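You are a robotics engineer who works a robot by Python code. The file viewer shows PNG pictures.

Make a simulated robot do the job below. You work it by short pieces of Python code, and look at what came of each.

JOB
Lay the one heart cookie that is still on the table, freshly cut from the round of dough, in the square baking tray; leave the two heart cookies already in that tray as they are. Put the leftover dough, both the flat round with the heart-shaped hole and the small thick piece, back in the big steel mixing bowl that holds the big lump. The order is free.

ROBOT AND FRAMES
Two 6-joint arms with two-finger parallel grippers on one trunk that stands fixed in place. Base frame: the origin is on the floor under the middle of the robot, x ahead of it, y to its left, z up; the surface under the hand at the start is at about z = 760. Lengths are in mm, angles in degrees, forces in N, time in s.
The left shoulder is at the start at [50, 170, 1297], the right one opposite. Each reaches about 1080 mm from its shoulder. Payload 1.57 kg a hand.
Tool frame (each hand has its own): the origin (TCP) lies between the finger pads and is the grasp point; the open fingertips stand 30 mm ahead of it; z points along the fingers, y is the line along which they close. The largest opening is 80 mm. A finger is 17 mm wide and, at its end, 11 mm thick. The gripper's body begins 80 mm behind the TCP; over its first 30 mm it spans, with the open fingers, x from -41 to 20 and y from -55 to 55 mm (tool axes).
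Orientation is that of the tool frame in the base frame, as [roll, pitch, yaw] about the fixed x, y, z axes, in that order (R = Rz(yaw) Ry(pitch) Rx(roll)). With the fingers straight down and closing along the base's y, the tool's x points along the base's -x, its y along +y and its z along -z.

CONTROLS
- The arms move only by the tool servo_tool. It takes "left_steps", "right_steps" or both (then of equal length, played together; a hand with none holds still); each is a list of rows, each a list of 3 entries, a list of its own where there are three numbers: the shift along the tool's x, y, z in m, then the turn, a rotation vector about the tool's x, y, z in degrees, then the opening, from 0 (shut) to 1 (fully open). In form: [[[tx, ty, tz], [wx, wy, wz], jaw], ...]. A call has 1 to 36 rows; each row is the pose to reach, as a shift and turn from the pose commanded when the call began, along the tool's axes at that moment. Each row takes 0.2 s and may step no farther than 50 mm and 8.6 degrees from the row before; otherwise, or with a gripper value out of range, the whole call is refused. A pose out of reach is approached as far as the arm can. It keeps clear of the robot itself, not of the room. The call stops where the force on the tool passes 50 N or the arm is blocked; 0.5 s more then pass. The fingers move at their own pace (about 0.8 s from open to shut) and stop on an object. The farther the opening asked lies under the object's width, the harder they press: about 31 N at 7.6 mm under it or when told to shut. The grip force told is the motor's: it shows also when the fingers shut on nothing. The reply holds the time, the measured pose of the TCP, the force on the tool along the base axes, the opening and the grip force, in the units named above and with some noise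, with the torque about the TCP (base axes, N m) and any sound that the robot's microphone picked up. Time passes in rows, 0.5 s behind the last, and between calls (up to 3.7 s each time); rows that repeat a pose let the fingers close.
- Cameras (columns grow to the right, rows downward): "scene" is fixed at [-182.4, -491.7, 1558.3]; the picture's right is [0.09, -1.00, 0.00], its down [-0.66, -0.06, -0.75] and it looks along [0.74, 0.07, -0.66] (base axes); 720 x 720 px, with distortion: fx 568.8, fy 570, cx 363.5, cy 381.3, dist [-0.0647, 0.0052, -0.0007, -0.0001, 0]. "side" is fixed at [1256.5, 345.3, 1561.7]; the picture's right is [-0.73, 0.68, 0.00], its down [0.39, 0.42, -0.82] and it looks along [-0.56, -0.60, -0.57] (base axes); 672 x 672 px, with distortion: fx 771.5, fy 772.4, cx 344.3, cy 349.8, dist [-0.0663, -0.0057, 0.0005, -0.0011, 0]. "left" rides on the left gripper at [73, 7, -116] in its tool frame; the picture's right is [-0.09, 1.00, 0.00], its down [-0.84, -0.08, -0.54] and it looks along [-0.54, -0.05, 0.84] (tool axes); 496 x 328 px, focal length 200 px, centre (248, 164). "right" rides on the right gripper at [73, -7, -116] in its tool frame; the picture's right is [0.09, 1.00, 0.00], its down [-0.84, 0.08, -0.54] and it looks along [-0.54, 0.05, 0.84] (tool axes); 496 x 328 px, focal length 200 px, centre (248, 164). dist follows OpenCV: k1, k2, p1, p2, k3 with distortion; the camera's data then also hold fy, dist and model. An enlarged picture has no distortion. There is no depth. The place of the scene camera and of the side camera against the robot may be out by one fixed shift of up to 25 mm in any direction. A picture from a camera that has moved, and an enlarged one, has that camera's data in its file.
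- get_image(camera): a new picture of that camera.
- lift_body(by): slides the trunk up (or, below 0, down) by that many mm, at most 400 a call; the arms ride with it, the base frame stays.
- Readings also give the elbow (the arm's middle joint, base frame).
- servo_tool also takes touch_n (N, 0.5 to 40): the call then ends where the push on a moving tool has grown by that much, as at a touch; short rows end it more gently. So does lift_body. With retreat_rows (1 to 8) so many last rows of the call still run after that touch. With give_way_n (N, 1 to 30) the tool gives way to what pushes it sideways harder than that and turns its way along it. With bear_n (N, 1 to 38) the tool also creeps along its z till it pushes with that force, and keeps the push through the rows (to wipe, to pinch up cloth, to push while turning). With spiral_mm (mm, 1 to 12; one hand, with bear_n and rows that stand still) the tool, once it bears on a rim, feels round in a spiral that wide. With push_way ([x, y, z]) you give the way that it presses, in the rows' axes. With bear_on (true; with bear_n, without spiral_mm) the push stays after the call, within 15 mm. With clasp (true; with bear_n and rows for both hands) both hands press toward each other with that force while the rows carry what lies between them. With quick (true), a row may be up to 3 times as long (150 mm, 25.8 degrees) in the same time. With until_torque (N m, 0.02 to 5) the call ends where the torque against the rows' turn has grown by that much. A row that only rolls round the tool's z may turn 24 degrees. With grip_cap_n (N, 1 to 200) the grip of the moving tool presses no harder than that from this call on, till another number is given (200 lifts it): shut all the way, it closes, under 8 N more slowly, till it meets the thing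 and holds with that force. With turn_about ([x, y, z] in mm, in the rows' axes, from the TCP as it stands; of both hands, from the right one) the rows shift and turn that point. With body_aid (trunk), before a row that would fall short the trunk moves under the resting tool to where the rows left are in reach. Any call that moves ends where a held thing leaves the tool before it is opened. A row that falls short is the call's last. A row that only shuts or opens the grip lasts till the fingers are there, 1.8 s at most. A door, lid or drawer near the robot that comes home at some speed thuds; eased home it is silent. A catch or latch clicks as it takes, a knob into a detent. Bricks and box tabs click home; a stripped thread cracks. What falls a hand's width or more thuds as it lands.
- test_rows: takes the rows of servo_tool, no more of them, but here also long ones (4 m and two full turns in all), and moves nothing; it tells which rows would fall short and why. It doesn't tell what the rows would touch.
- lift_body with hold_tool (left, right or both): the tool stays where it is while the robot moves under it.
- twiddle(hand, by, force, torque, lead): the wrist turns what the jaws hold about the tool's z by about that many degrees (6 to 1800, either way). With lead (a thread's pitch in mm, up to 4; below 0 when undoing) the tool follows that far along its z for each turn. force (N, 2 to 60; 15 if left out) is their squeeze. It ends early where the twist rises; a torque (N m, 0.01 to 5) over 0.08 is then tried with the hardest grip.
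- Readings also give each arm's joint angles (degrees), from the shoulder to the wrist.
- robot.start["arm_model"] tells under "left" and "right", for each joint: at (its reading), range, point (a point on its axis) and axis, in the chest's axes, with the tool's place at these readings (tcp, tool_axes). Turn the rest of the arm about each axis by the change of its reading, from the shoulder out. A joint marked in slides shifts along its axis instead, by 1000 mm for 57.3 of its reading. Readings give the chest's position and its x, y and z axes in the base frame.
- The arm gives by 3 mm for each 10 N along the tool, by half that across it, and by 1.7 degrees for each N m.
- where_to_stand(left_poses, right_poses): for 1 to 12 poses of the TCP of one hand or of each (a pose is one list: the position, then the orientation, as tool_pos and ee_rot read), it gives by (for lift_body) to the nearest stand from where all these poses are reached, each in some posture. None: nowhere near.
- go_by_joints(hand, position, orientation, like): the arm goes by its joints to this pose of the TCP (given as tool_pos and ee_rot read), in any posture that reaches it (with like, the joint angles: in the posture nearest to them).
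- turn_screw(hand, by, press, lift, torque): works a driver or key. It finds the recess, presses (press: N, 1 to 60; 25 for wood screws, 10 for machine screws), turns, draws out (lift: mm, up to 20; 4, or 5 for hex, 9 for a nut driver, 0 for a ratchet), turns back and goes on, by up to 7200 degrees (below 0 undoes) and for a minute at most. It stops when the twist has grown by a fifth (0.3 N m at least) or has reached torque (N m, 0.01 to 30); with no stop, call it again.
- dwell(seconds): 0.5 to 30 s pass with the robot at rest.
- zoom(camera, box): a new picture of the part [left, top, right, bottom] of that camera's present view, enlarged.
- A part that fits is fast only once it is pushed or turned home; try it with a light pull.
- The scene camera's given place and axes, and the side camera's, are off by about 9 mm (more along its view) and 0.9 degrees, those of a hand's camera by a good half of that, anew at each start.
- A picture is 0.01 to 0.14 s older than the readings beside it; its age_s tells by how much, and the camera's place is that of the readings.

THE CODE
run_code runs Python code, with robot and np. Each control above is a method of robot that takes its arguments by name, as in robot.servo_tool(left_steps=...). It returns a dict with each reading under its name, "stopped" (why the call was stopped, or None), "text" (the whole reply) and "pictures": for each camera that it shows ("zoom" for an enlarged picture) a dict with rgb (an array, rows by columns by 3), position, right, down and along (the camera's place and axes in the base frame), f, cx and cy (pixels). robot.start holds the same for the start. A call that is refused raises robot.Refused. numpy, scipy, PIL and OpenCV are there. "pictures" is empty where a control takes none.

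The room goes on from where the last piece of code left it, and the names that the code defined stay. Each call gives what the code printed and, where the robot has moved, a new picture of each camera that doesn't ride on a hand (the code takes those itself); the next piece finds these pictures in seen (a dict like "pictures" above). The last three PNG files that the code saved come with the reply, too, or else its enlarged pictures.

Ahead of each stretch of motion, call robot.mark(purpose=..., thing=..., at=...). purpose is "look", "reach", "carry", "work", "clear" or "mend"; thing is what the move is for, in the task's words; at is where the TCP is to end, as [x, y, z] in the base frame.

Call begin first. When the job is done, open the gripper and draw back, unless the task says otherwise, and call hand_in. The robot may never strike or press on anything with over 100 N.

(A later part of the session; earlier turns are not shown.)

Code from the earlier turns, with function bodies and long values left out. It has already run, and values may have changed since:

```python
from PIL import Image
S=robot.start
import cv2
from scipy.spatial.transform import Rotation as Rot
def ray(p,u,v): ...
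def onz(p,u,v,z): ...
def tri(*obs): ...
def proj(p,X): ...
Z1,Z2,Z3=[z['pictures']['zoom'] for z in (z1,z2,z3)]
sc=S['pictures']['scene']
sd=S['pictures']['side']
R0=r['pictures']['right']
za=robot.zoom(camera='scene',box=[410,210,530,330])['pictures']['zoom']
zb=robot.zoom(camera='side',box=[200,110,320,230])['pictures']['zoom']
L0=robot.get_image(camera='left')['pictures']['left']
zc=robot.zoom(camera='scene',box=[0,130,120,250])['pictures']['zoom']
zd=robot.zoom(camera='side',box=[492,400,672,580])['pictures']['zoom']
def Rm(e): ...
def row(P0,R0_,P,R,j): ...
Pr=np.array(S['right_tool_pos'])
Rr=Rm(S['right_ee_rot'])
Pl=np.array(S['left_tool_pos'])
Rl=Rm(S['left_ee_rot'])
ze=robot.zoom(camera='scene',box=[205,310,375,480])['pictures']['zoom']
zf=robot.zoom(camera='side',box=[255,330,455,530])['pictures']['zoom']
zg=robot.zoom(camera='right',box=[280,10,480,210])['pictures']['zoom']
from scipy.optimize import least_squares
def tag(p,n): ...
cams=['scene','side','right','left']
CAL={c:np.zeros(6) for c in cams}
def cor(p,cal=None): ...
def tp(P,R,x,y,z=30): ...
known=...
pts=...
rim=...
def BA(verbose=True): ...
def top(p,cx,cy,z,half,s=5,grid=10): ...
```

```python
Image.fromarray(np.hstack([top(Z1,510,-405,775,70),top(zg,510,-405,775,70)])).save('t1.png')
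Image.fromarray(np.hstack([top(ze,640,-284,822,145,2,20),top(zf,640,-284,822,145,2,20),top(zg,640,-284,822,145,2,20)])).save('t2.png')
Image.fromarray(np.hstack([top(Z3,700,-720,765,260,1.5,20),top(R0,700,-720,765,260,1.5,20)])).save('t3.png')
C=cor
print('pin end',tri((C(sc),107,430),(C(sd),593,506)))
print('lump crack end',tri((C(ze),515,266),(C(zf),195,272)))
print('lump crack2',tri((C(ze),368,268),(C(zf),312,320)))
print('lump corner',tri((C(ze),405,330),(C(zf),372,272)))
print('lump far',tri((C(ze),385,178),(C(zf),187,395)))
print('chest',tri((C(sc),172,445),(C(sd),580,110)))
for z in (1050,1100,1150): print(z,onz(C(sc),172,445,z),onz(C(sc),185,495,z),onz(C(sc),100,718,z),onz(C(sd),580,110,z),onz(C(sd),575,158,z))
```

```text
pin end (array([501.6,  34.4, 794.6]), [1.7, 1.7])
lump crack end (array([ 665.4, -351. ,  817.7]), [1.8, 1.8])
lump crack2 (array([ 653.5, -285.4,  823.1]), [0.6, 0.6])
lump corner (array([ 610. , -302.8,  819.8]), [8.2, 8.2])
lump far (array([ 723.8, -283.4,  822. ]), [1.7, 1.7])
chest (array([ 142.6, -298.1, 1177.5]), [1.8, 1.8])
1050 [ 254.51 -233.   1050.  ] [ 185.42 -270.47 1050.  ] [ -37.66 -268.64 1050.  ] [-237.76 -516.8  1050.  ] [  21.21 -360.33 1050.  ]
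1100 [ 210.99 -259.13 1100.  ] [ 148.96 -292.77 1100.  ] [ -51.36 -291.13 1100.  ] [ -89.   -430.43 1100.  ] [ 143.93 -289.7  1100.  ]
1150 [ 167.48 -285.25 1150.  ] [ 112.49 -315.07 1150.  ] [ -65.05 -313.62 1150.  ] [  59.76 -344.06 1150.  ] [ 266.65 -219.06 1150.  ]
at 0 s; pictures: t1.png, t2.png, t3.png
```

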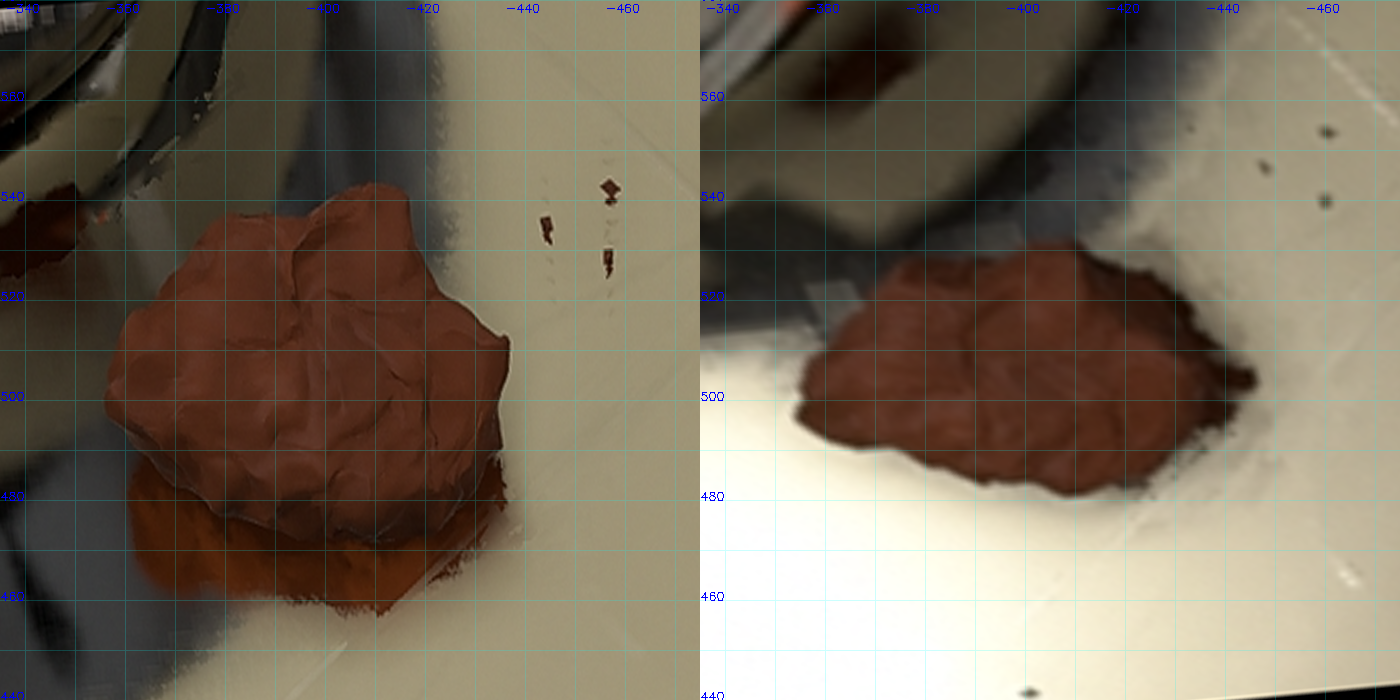

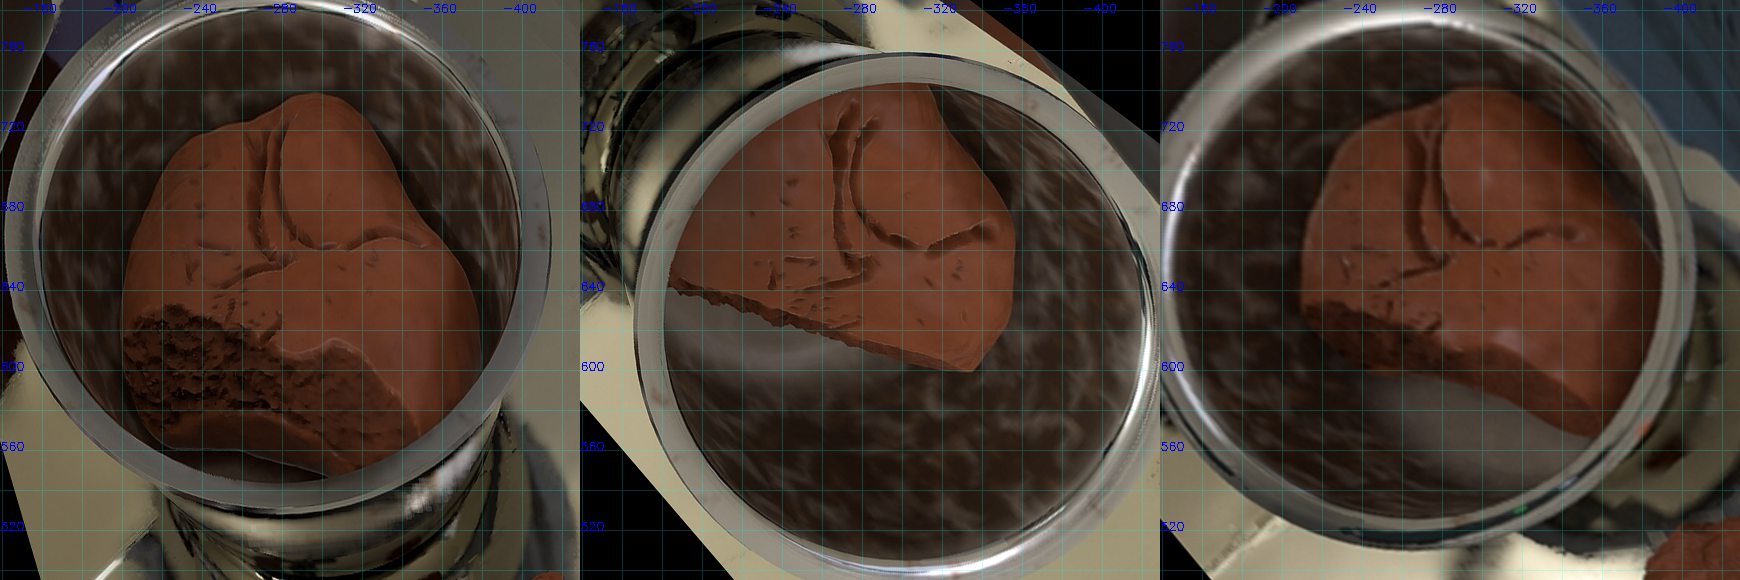

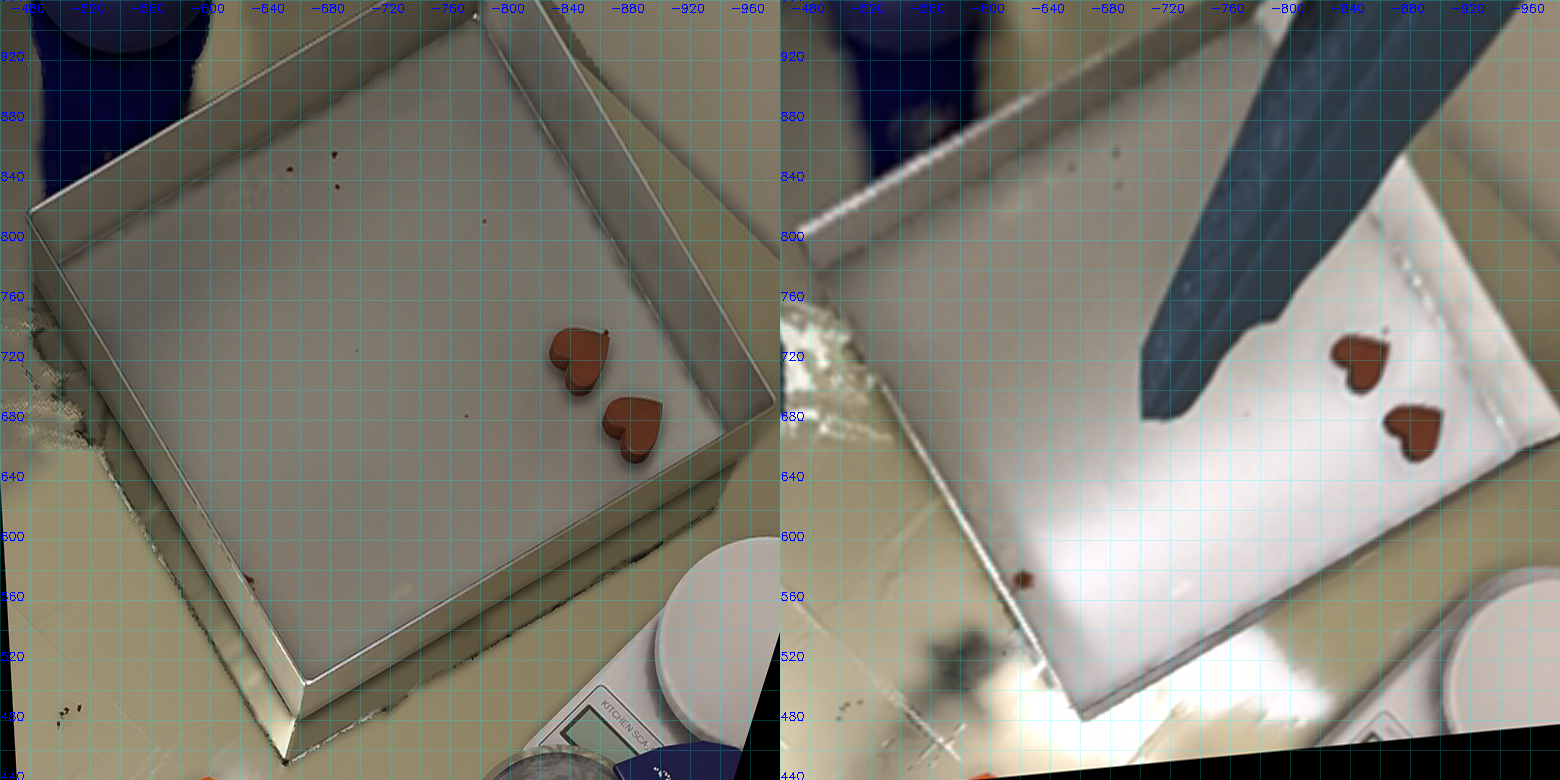

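```python
ST={'last':S}
def show(r):
    ST['last']=r
    print('t',r['time_s'],'stop',r['stopped'],'| R',r['right_tool_pos'],r['right_ee_rot'],'F',r['right_wrist_force'],'T',r['right_wrist_torque'],'w',r['right_grip_width'],'gf',r['right_grip_force'],'| L',r['left_tool_pos'],r['left_wrist_force'])
    return r
def cur(h='right'):
    r=ST['last'];return np.array(r[h+'_tool_pos'],float),Rm(r[h+'_ee_rot'])
def yaw_of(R): return np.degrees(np.arctan2(R[1,1],R[0,1]))  # heading of the closing line
def plan(xy,head=None,j0=None,j1=None,n=None,h='right'):
    P,R=cur(h);a=yaw_of(R)
    da=0 if head is None else (head-a+180)%360-180
    d=np.array(xy[:2],float)-P[:2]
    ey=np.array([np.cos(np.radians(a)),np.sin(np.radians(a))]);ex=np.array([-ey[1],ey[0]])
    if n is None: n=int(max(2,np.ceil(np.linalg.norm(d)*1.5/42),np.ceil(abs(da)*1.5/8.3)))
    rows=[]
    for i in range(1,n+1):
        t=i/n;s=t*t*(3-2*t)
        rows.append([[float(d@ex*s/1000),float(d@ey*s/1000),0.0],[0.0,0.0,float(-da*s)],float(j0+(j1-j0)*s)])
    return rows
rr=plan([313.5,-494],166,1,52/80,14);lr=plan([480,190],None,1,1,14,'left')
t=robot.test_rows(right_steps=rr,left_steps=lr)['text'];print(t)
if 'fall short' not in t:
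    robot.mark(purpose='reach',thing='heart cookie on the table',at=[313.5,-494,791])
    show(robot.servo_tool(right_steps=rr,left_steps=lr))
    r=show(robot.lift_body(by=-245))
    print(r['text'])
    R1=tag(robot.get_image(camera='right')['pictures']['right'],'right')
    Image.fromarray(R1['rgb']).resize((1488,984),Image.LANCZOS).save('r1.png')
```

```text
every row is in reach
t 4.2 stop None | R [314.6, -495.4, 1076.8] [180.0, 0.2, -104.2] F [-0.8, 0.0, 0.5] T [0.0, 0.02, 0.01] w 52.1 gf 0.0 | L [479.9, 189.9, 1075.5] [-0.9, -0.6, 0.3]
t 7.3 stop None | R [314.4, -494.9, 831.8] [180.0, 0.2, -104.2] F [0.5, -0.5, 0.7] T [-0.01, 0.0, -0.03] w 52.1 gf 0.1 | L [479.1, 190.7, 831.2] [-0.1, 0.2, 0.7]
time_s: 7.3
left_tool_pos: [479.1, 190.7, 831.2]
left_ee_rot: [179.9, -0.1, -180.0]
left_wrist_force: [-0.1, 0.2, 0.7]
left_wrist_torque: [0.01, 0.0, 0.03]
left_grip_width: 80.2
left_grip_force: 0.0
left_joint angles: [2.8, 0.0, 0.1, 1.5, -0.1, -90.0, -2.7]
left_elbow: [378.6, 186.6, 1051.7]
right_tool_pos: [314.4, -494.9, 831.8]
right_ee_rot: [180.0, 0.2, -104.2]
right_wrist_force: [0.5, -0.5, 0.7]
right_wrist_torque: [-0.01, 0.0, -0.03]
right_grip_width: 52.1
right_grip_force: 0.1
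right_joint angles: [50.9, 0.0, 0.1, 0.9, 0.1, -90.2, -126.6]
right_elbow: [250.6, -414.7, 1051.5]
trunk travel left (down, up): [-557.0, 413.0]
chest position: [0.2, -0.6, 1050.8]
chest axes: [[1.0, 0.0, -0.0006], [0.0, 1.0, 0.0004], [0.0006, -0.0004, 1.0]]
at 7 s; pictures: scene, side, r1.png
```

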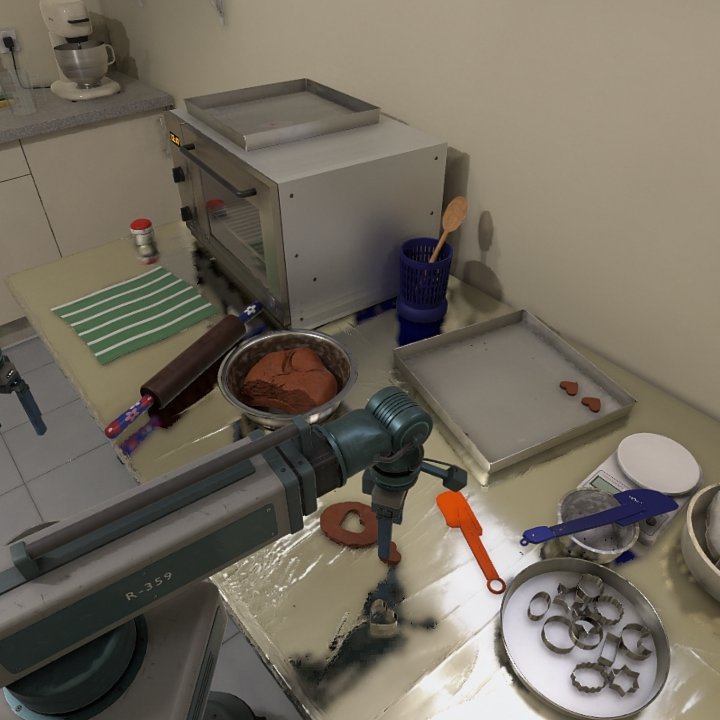

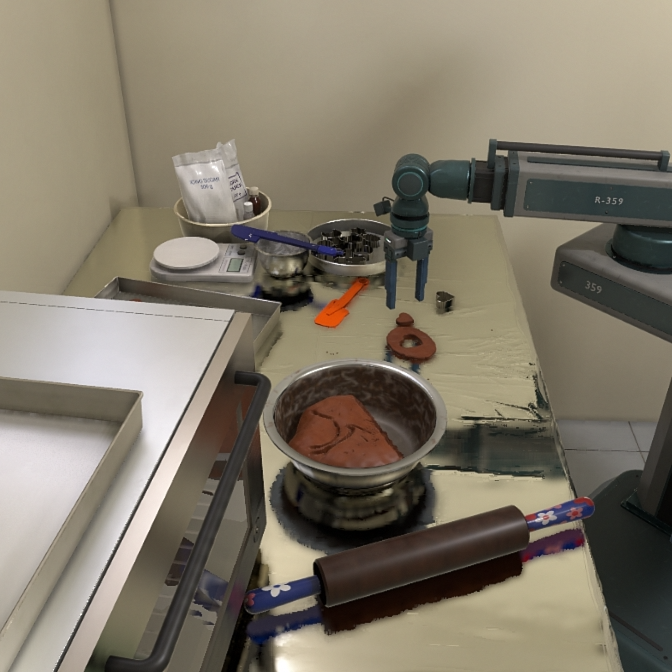

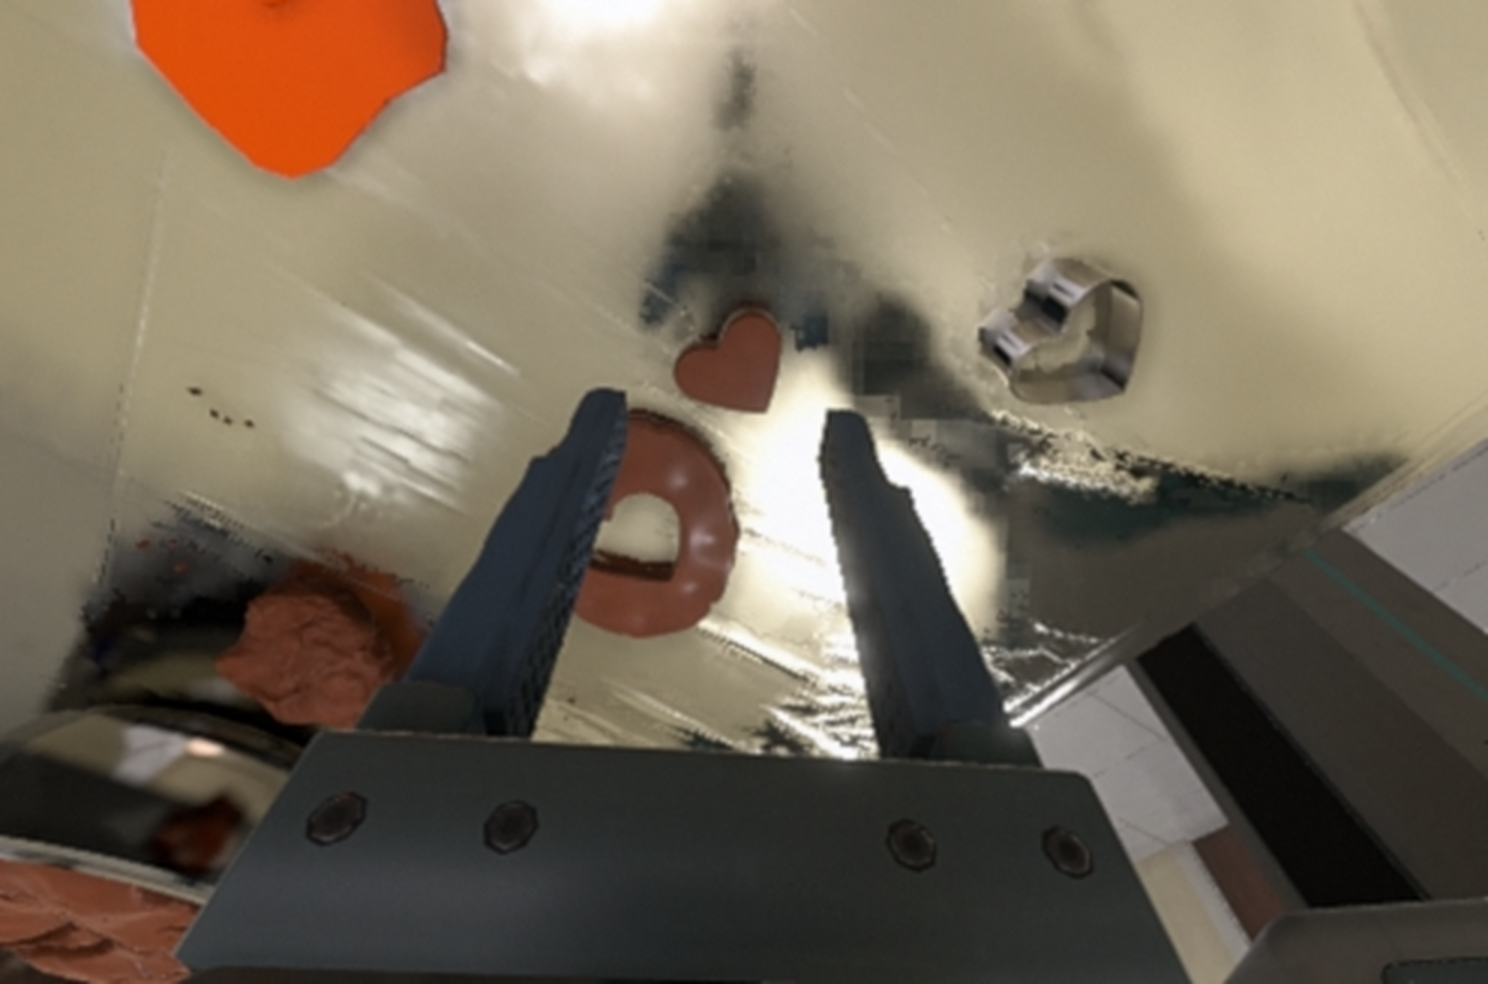

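```python
P1,Rr1=cur()
zh=tag(robot.zoom(camera='side',box=[355,255,467,367])['pictures']['zoom'],'side')
zi=tag(robot.zoom(camera='scene',box=[320,480,440,600])['pictures']['zoom'],'scene')
zj=tag(robot.zoom(camera='right',box=[155,90,330,206])['pictures']['zoom'],'right')
Image.fromarray(zh['rgb']).save('a.png');Image.fromarray(zi['rgb']).save('b.png');Image.fromarray(zj['rgb']).resize((1488,984),Image.LANCZOS).save('c.png')
for x in (8.5,-8.5):
    for y in (-26,26):
        X=tp(P1,Rr1,x,y);print(x,y,proj(cor(zh),X),proj(cor(zi),X),3*proj(cor(zj),X))
```

```text
8.5 -26 [209.5  291.26] [487.37 269.77] [457.51 338.28]
8.5 26 [349.83 251.58] [430.34 439.04] [1008.85  383.77]
-8.5 -26 [237.93 316.11] [424.32 251.78] [459.84 497.78]
-8.5 26 [379.04 275.75] [364.77 419.44] [981.13 537.91]
at 7 s; pictures: a.png, b.png, c.png
```

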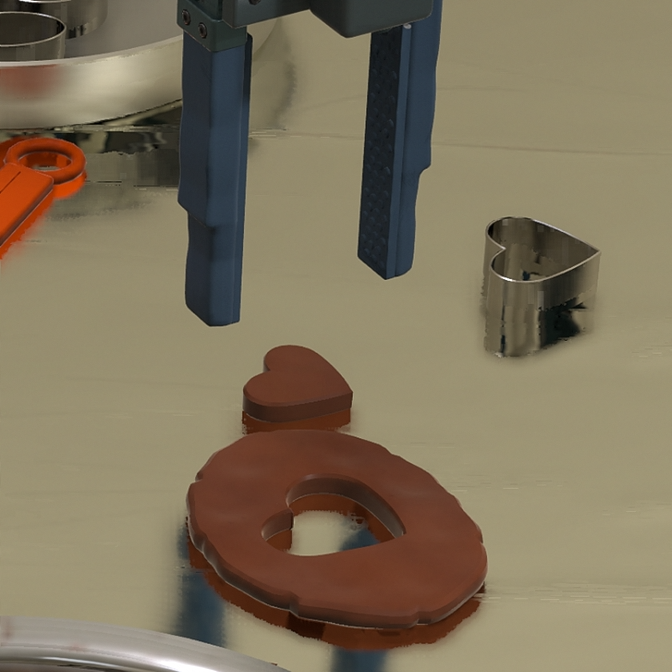

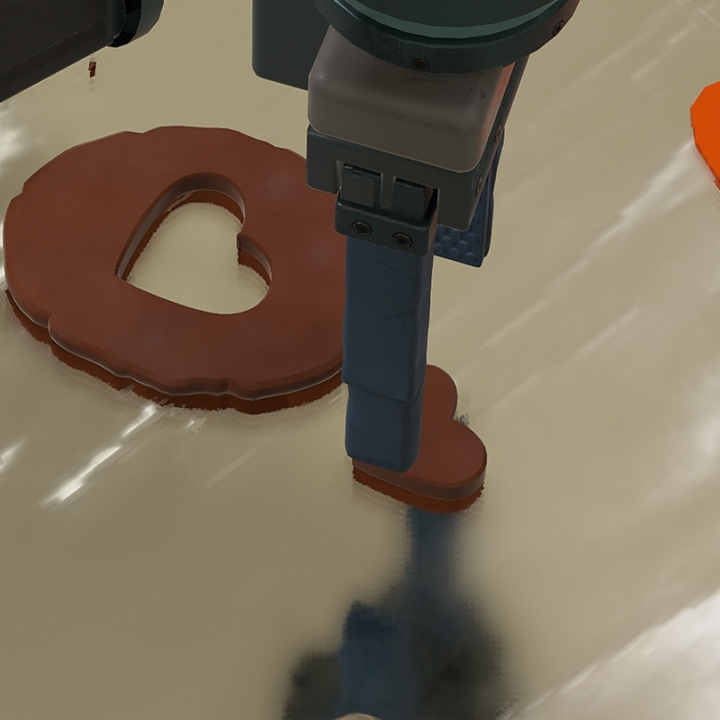

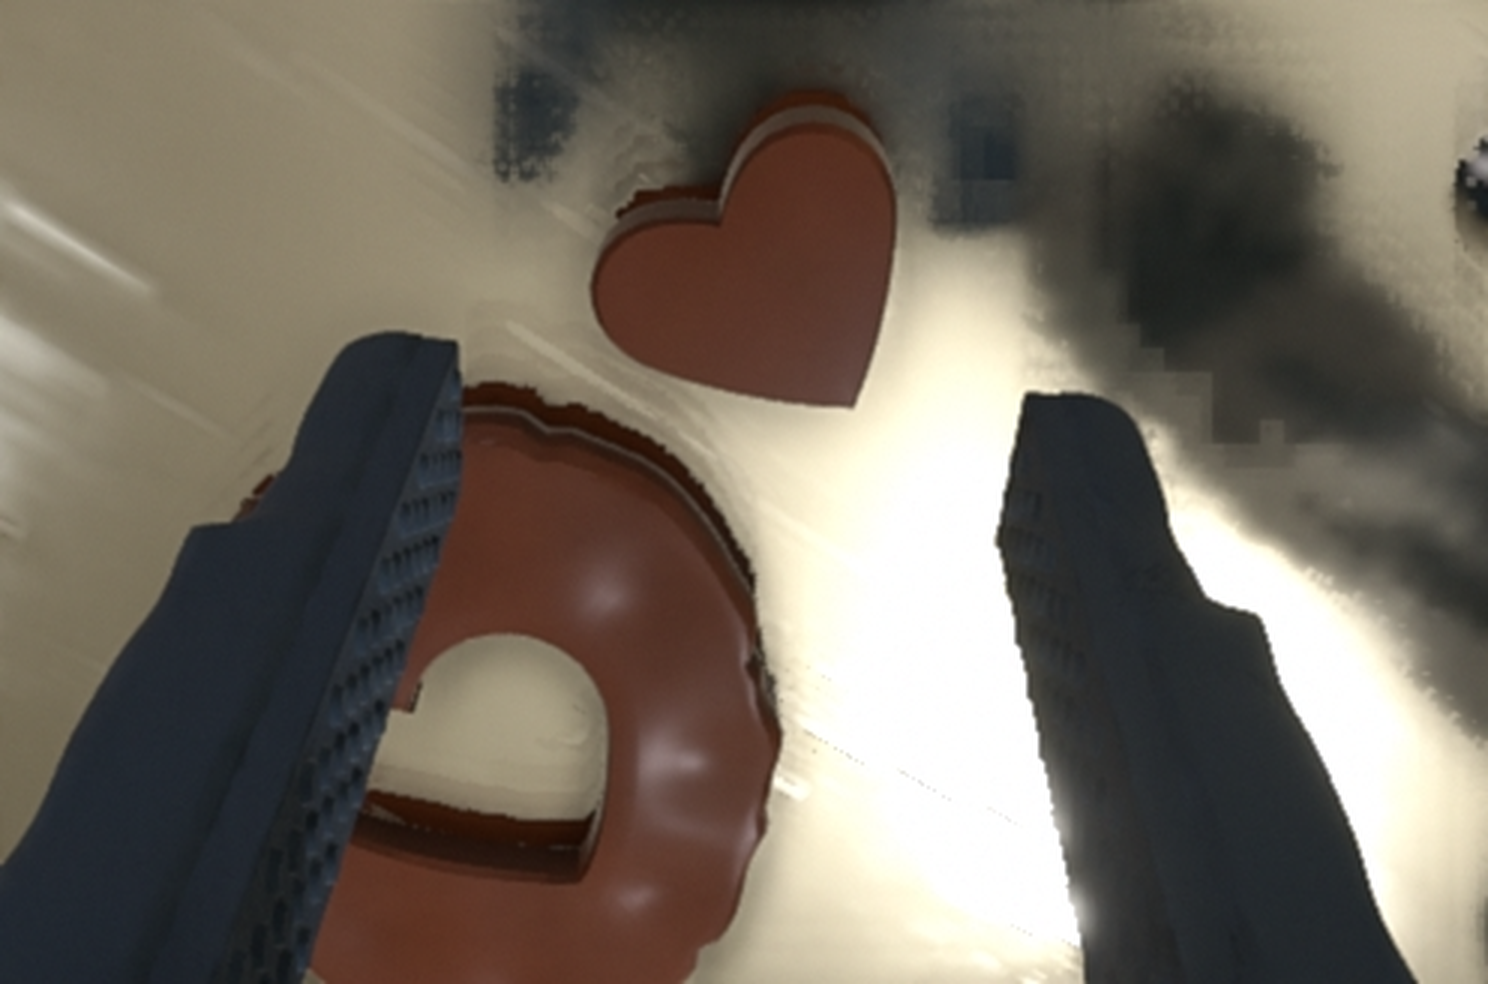

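```python
g=40.9;h_=26.9
known=[(za,483,640,tp(Pr,Rr,8.5,-g)),(za,163,625,tp(Pr,Rr,8.5,g)),
(zb,245,485,tp(Pr,Rr,-8.5,-g)),(zb,289,469,tp(Pr,Rr,8.5,-g)),(zb,415,570,tp(Pr,Rr,-8.5,g)),
(zc,283,590,tp(Pl,Rl,8.5,g)),(zc,305,571,tp(Pl,Rl,-8.5,g)),
(zd,213,486,tp(Pl,Rl,-8.5,-g)),(zd,252,452,tp(Pl,Rl,8.5,-g)),
(R0,571/3,386/3,tp(Pr,Rr,8.5,-g)),(R0,575/3,437/3,tp(Pr,Rr,-8.5,-g)),(R0,878/3,416/3,tp(Pr,Rr,8.5,g)),(R0,869/3,464/3,tp(Pr,Rr,-8.5,g)),
(zh,358,256,tp(P1,Rr1,8.5,h_)),(zh,386,279,tp(P1,Rr1,-8.5,h_)),(zh,240,321,tp(P1,Rr1,-8.5,-h_)),
(zi,481,267,tp(P1,Rr1,8.5,-h_)),
(zj,458/3,342/3,tp(P1,Rr1,8.5,-h_)),(zj,1026/3,393/3,tp(P1,Rr1,8.5,h_)),(zj,997/3,543/3,tp(P1,Rr1,-8.5,h_))]
pts['ctip']+=[(zh,353,392),(zj,855/3,408/3)]
pts['cnotch']+=[(zh,268,372),(zi,453,417),(zj,722/3,226/3)]
pts['htip']+=[(zh,406,535),(zi,115,276),(zj,582/3,883/3)]
pts['hnotch']+=[(zh,292,509),(zi,238,232),(zj,414/3,712/3)]
pts['crumb1']+=[(R1,195/3,391/3)];pts['crumb2']+=[(R1,249/3,423/3)]
pts['cut']=[(zh,601,251),(Z2,543,139),(R1,1126/3,392/3)]
o=BA()
def drawf(im,cx,cy,half,s,xy,head,w,col=(0,255,0)):
    ey=np.array([np.cos(np.radians(head)),np.sin(np.radians(head))]);ex=np.array([-ey[1],ey[0]])
    for sg in (1,-1):
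        q=[np.array(xy[:2])+ex*a+ey*sg*(w/2+b) for a,b in ((8.5,0),(8.5,11),(-8.5,11),(-8.5,0))]
        q=np.array([[(cy+half-y)*s,(cx+half-x)*s] for x,y in q]).astype(np.int32)
        cv2.polylines(im,[q],True,col,1)
    return im
Image.fromarray(np.hstack([drawf(top(p,355,-450,767,85),355,-450,85,5,P1,yaw_of(Rr1),52) for p in (zj,zh)])).save('t1.png')
# cookie thickness from the tip's edge in the side view
X=tri(*[(cor(p),u,v) for p,u,v in pts['ctip']])[0];print(X,[proj(cor(zh),X-[0,0,d]) for d in (0,6,8)])
```

```text
{'scene': array([ 1.49,  9.24, 20.49,  0.44,  0.64,  0.42]), 'side': array([10.21,  7.43, 21.98,  0.51, -0.03, -0.35]), 'right': array([ 3.75, -2.78, -2.49, -0.58,  0.59, -0.12]), 'left': array([ 0., -0.,  0.,  0.,  0., -0.])}
rim [ 639.33 -284.9   843.63  132.47]
rms 0.6092210543840211 1.5773327832870905 159
ctip [ 303.2  -479.19  765.75]
cnotch [ 315.67 -504.36  767.15]
htip [ 351.67 -411.69  766.9 ]
hnotch [ 367.7  -444.03  767.46]
trayNear [ 480.07 -658.48  794.77]
trayRight [ 660.72 -958.94  794.7 ]
trayLeft [ 786.95 -479.25  789.87]
trayFar [ 937.93 -773.49  809.08]
spat [ 269.12 -655.59  765.17]
crumb1 [ 491.94 -514.19  760.95]
crumb2 [ 480.54 -500.72  761.57]
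lump [ 658.53 -309.65  824.62]
cut [ 190.81 -474.25  775.59]
[ 303.3 -479.1  765.7] [array([353.04, 392.78]), array([351.98, 408.8 ]), array([351.63, 414.12])]
at 7 s; pictures: t1.png
```

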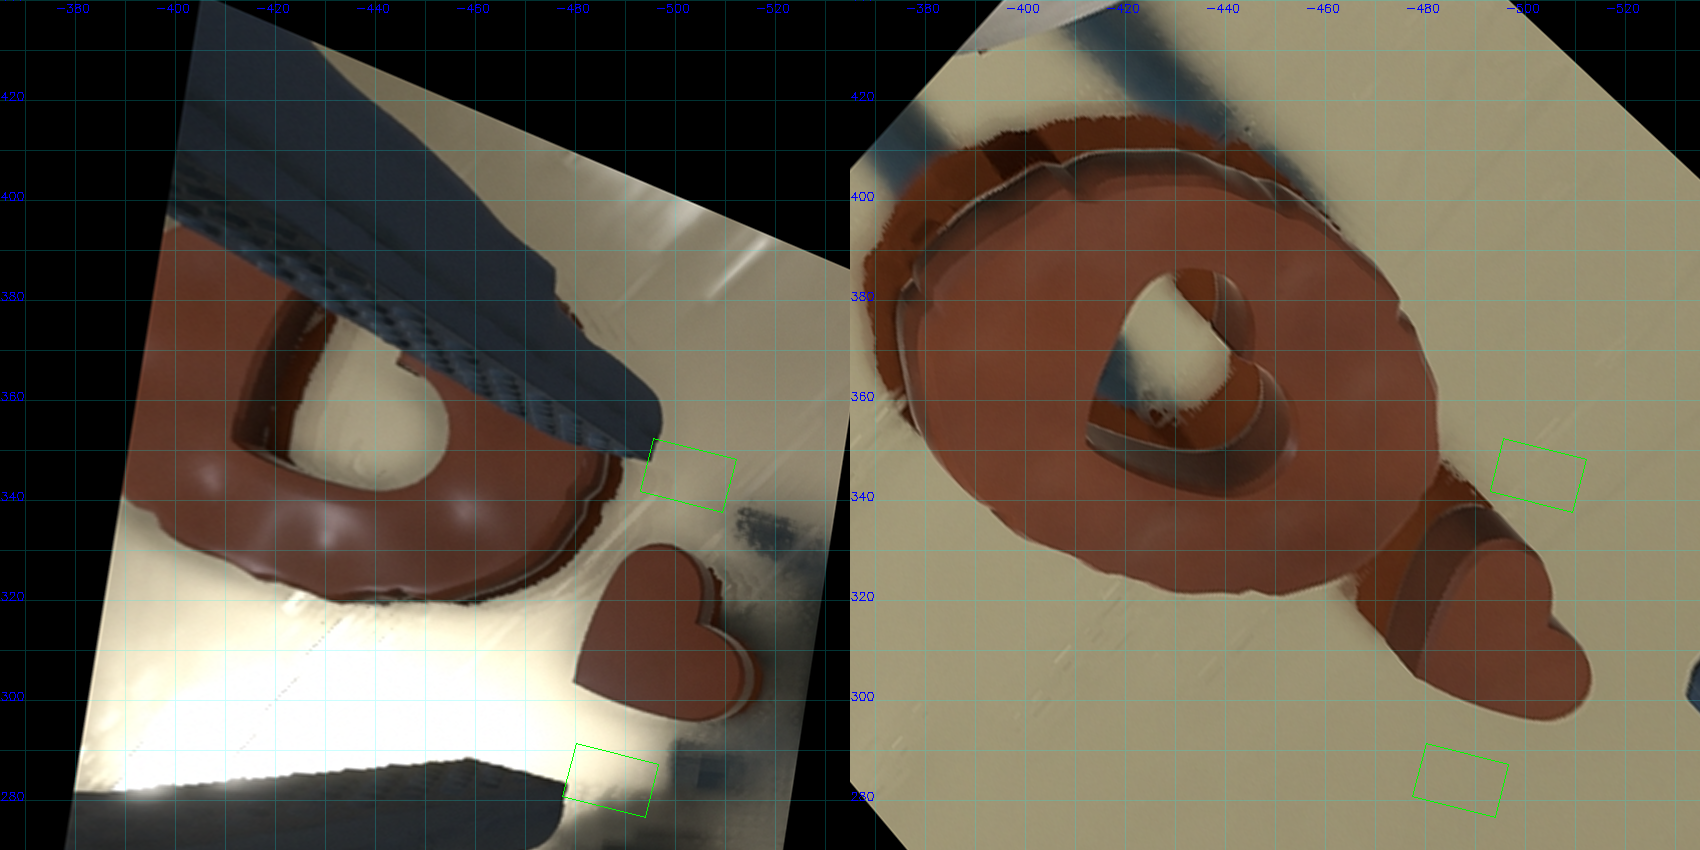

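```python
robot.mark(purpose='reach',thing='heart cookie on the table',at=[314,-495,791])
r=show(robot.lift_body(by=-40.7,touch_n=4))
def jaw(j,n=1,**k): return show(robot.servo_tool(right_steps=[[[0,0,0],[0,0,0],j]]*n,**k))
if r['stopped'] is None:
    r=jaw(0,1,grip_cap_n=7)
    print(r['text'])
a=robot.zoom(camera='side',box=[355,255,467,367])['pictures']['zoom']
c=robot.zoom(camera='right',box=[155,90,330,206])['pictures']['zoom']
Image.fromarray(a['rgb']).save('a.png');Image.fromarray(c['rgb']).resize((992,656),Image.LANCZOS).save('c.png')
```

```text
t 10.5 stop None | R [312.8, -496.1, 791.0] [180.0, 0.2, -104.2] F [-0.9, 0.4, -0.5] T [0.01, 0.0, 0.01] w 52.1 gf 0.1 | L [480.2, 192.1, 792.1] [0.1, 0.4, 0.6]
t 14.9 stop None | R [314.2, -493.6, 791.2] [179.9, 0.1, -104.2] F [0.2, 0.4, 1.5] T [0.0, -0.01, 0.02] w 1.7 gf 7.1 | L [480.2, 192.2, 792.0] [-0.2, -0.8, -0.2]
time_s: 14.9
left_tool_pos: [480.2, 192.2, 792.0]
left_ee_rot: [179.9, -0.1, -180.0]
left_wrist_force: [-0.2, -0.8, -0.2]
left_mean force: [-0.01, -0.05, 0.06]
left_wrist_torque: [-0.03, 0.02, 0.04]
left_grip_width: 80.2
left_grip_force: 0.2
left_joint angles: [2.9, 0.0, 0.1, 1.6, -0.1, -90.0, -2.8]
left_elbow: [378.4, 185.0, 1012.2]
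right_tool_pos: [314.2, -493.6, 791.2]
right_ee_rot: [179.9, 0.1, -104.2]
right_wrist_force: [0.2, 0.4, 1.5]
right_mean force: [-0.11, 0.13, 0.2]
right_wrist_torque: [0.0, -0.01, 0.02]
right_grip_width: 1.7
right_grip_force: 7.1
right_joint angles: [50.9, 0.0, 0.1, 0.9, 0.0, -90.2, -126.6]
right_elbow: [248.7, -418.5, 1011.5]
right joints allow a turn about the tool's z of: [290.0, -40.0]
trunk travel left (down, up): [-517.0, 453.0]
chest position: [0.3, 0.4, 1013.1]
chest axes: [[1.0, 0.0, -0.0006], [0.0, 1.0, 0.0004], [0.0006, -0.0004, 1.0]]
at 15 s; pictures: scene, side, a.png, c.png
```

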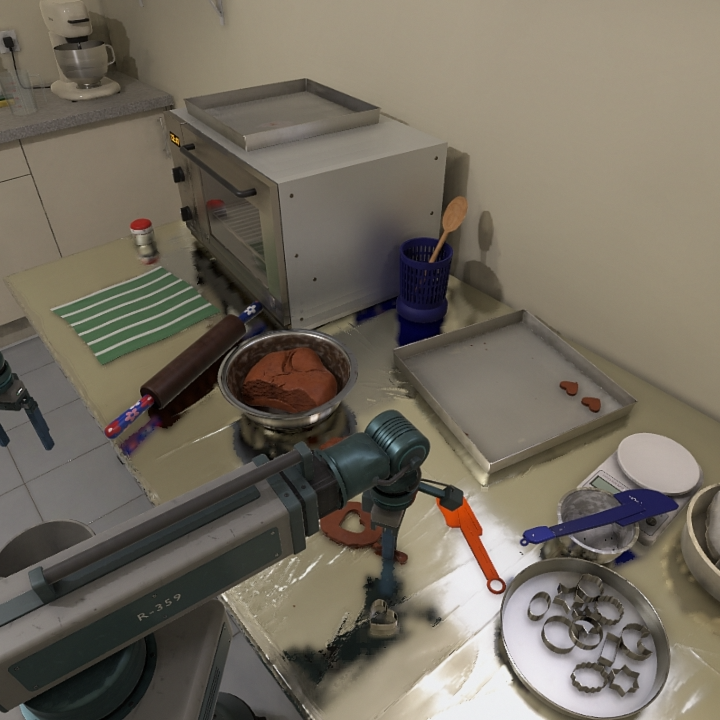

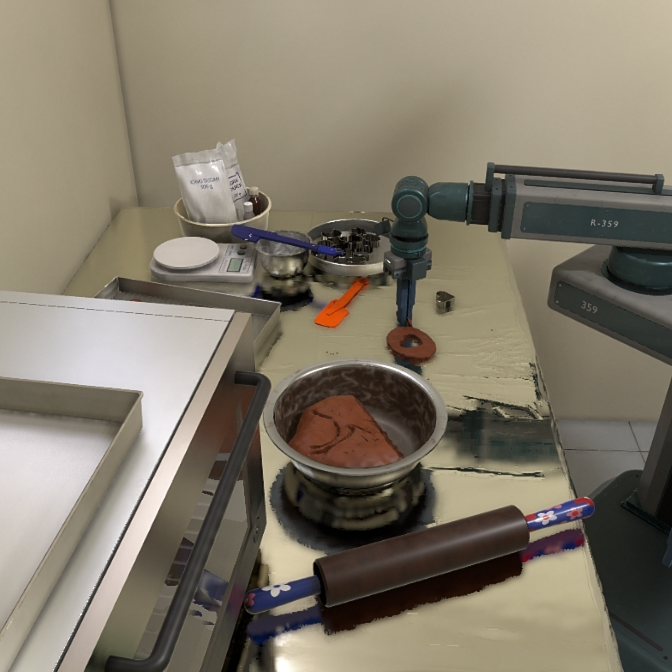

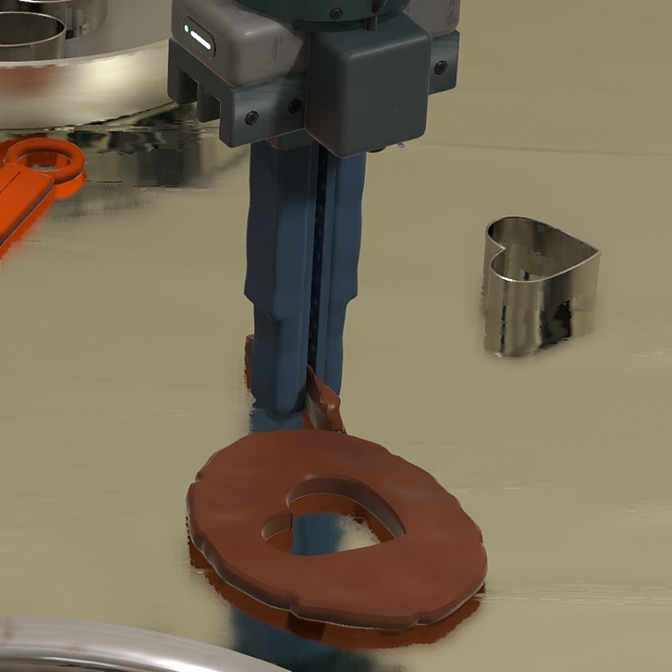

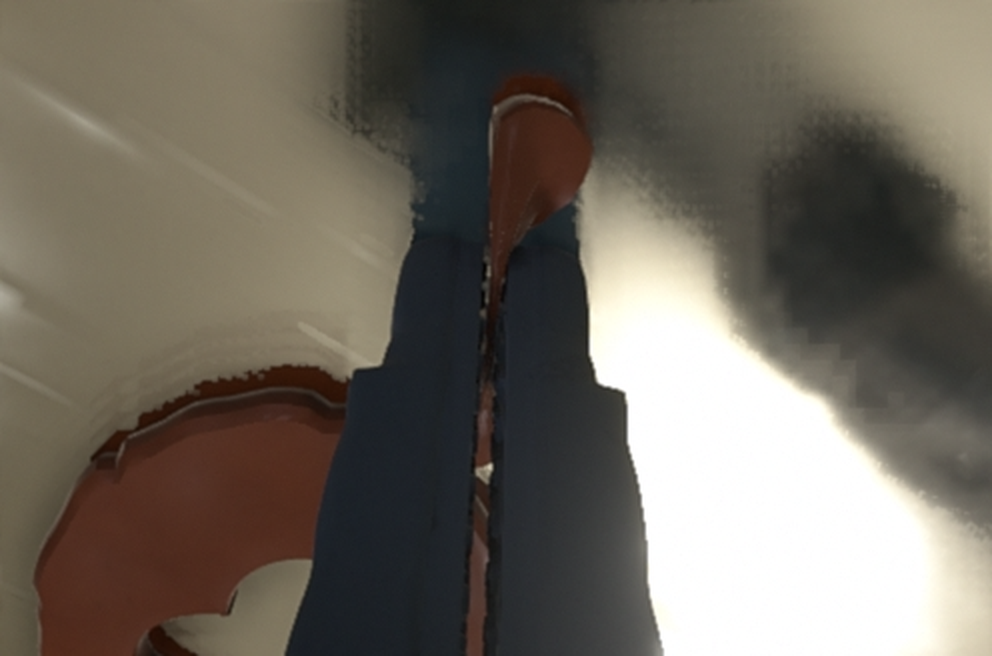

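```python
b=robot.zoom(camera='scene',box=[330,490,450,610])['pictures']['zoom']
a=robot.zoom(camera='side',box=[375,290,435,350])['pictures']['zoom']
c=robot.zoom(camera='right',box=[200,95,290,155])['pictures']['zoom']
Image.fromarray(a['rgb']).save('a.png');Image.fromarray(b['rgb']).save('b.png');Image.fromarray(c['rgb']).resize((992,656),Image.LANCZOS).save('c.png')
```

```text
at 15 s; pictures: a.png, b.png, c.png
```

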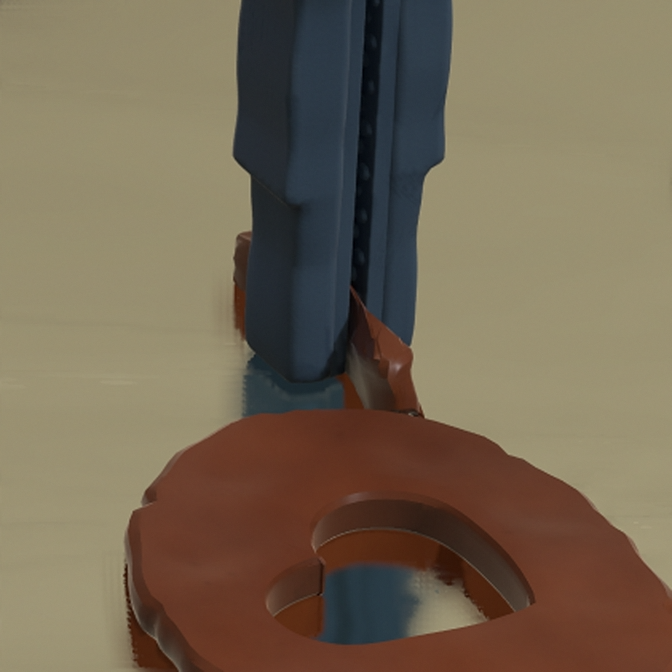

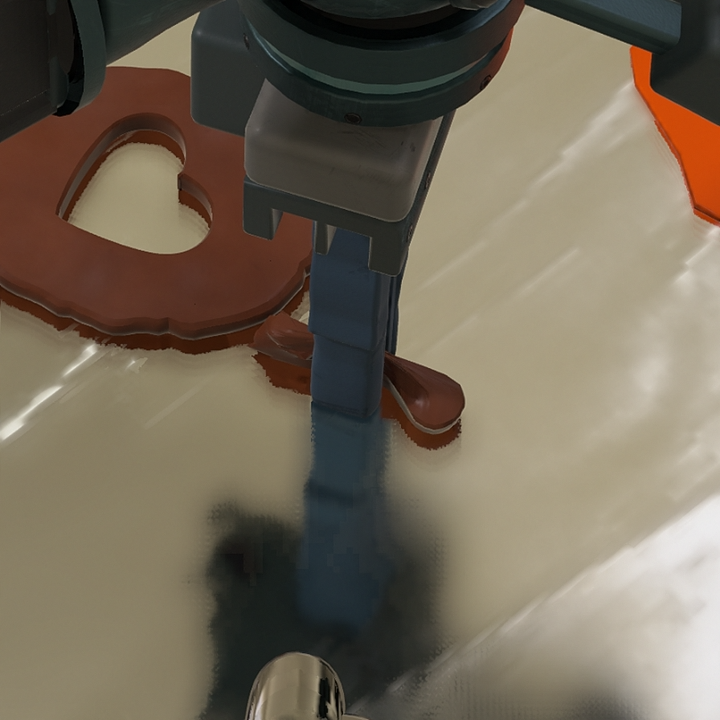

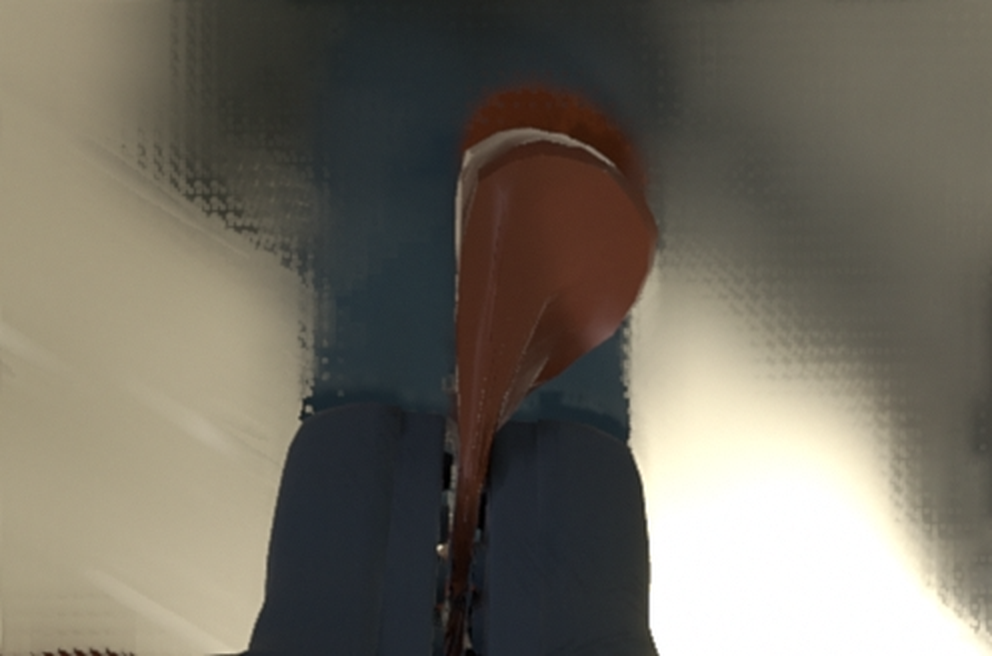

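```python
robot.mark(purpose='mend',thing='heart cookie, squeezed too far',at=[314,-495,791])
r=show(robot.servo_tool(right_steps=[[[0,0,0],[0,0,0],w/80] for w in (14,22,30)]))
b=robot.zoom(camera='scene',box=[330,490,450,610])['pictures']['zoom']
a=robot.zoom(camera='side',box=[375,290,435,350])['pictures']['zoom']
c=robot.zoom(camera='right',box=[180,90,310,176])['pictures']['zoom']
Image.fromarray(a['rgb']).save('a.png');Image.fromarray(b['rgb']).save('b.png');Image.fromarray(c['rgb']).resize((992,656),Image.LANCZOS).save('c.png')
```

```text
t 16.7 stop None | R [314.6, -493.5, 791.1] [179.9, -0.3, -104.4] F [-0.1, -0.1, 0.0] T [0.0, -0.04, 0.03] w 29.6 gf 0.0 | L [480.2, 192.2, 792.0] [-0.1, 0.1, 0.0]
at 17 s; pictures: scene, side, a.png, b.png, c.png
```

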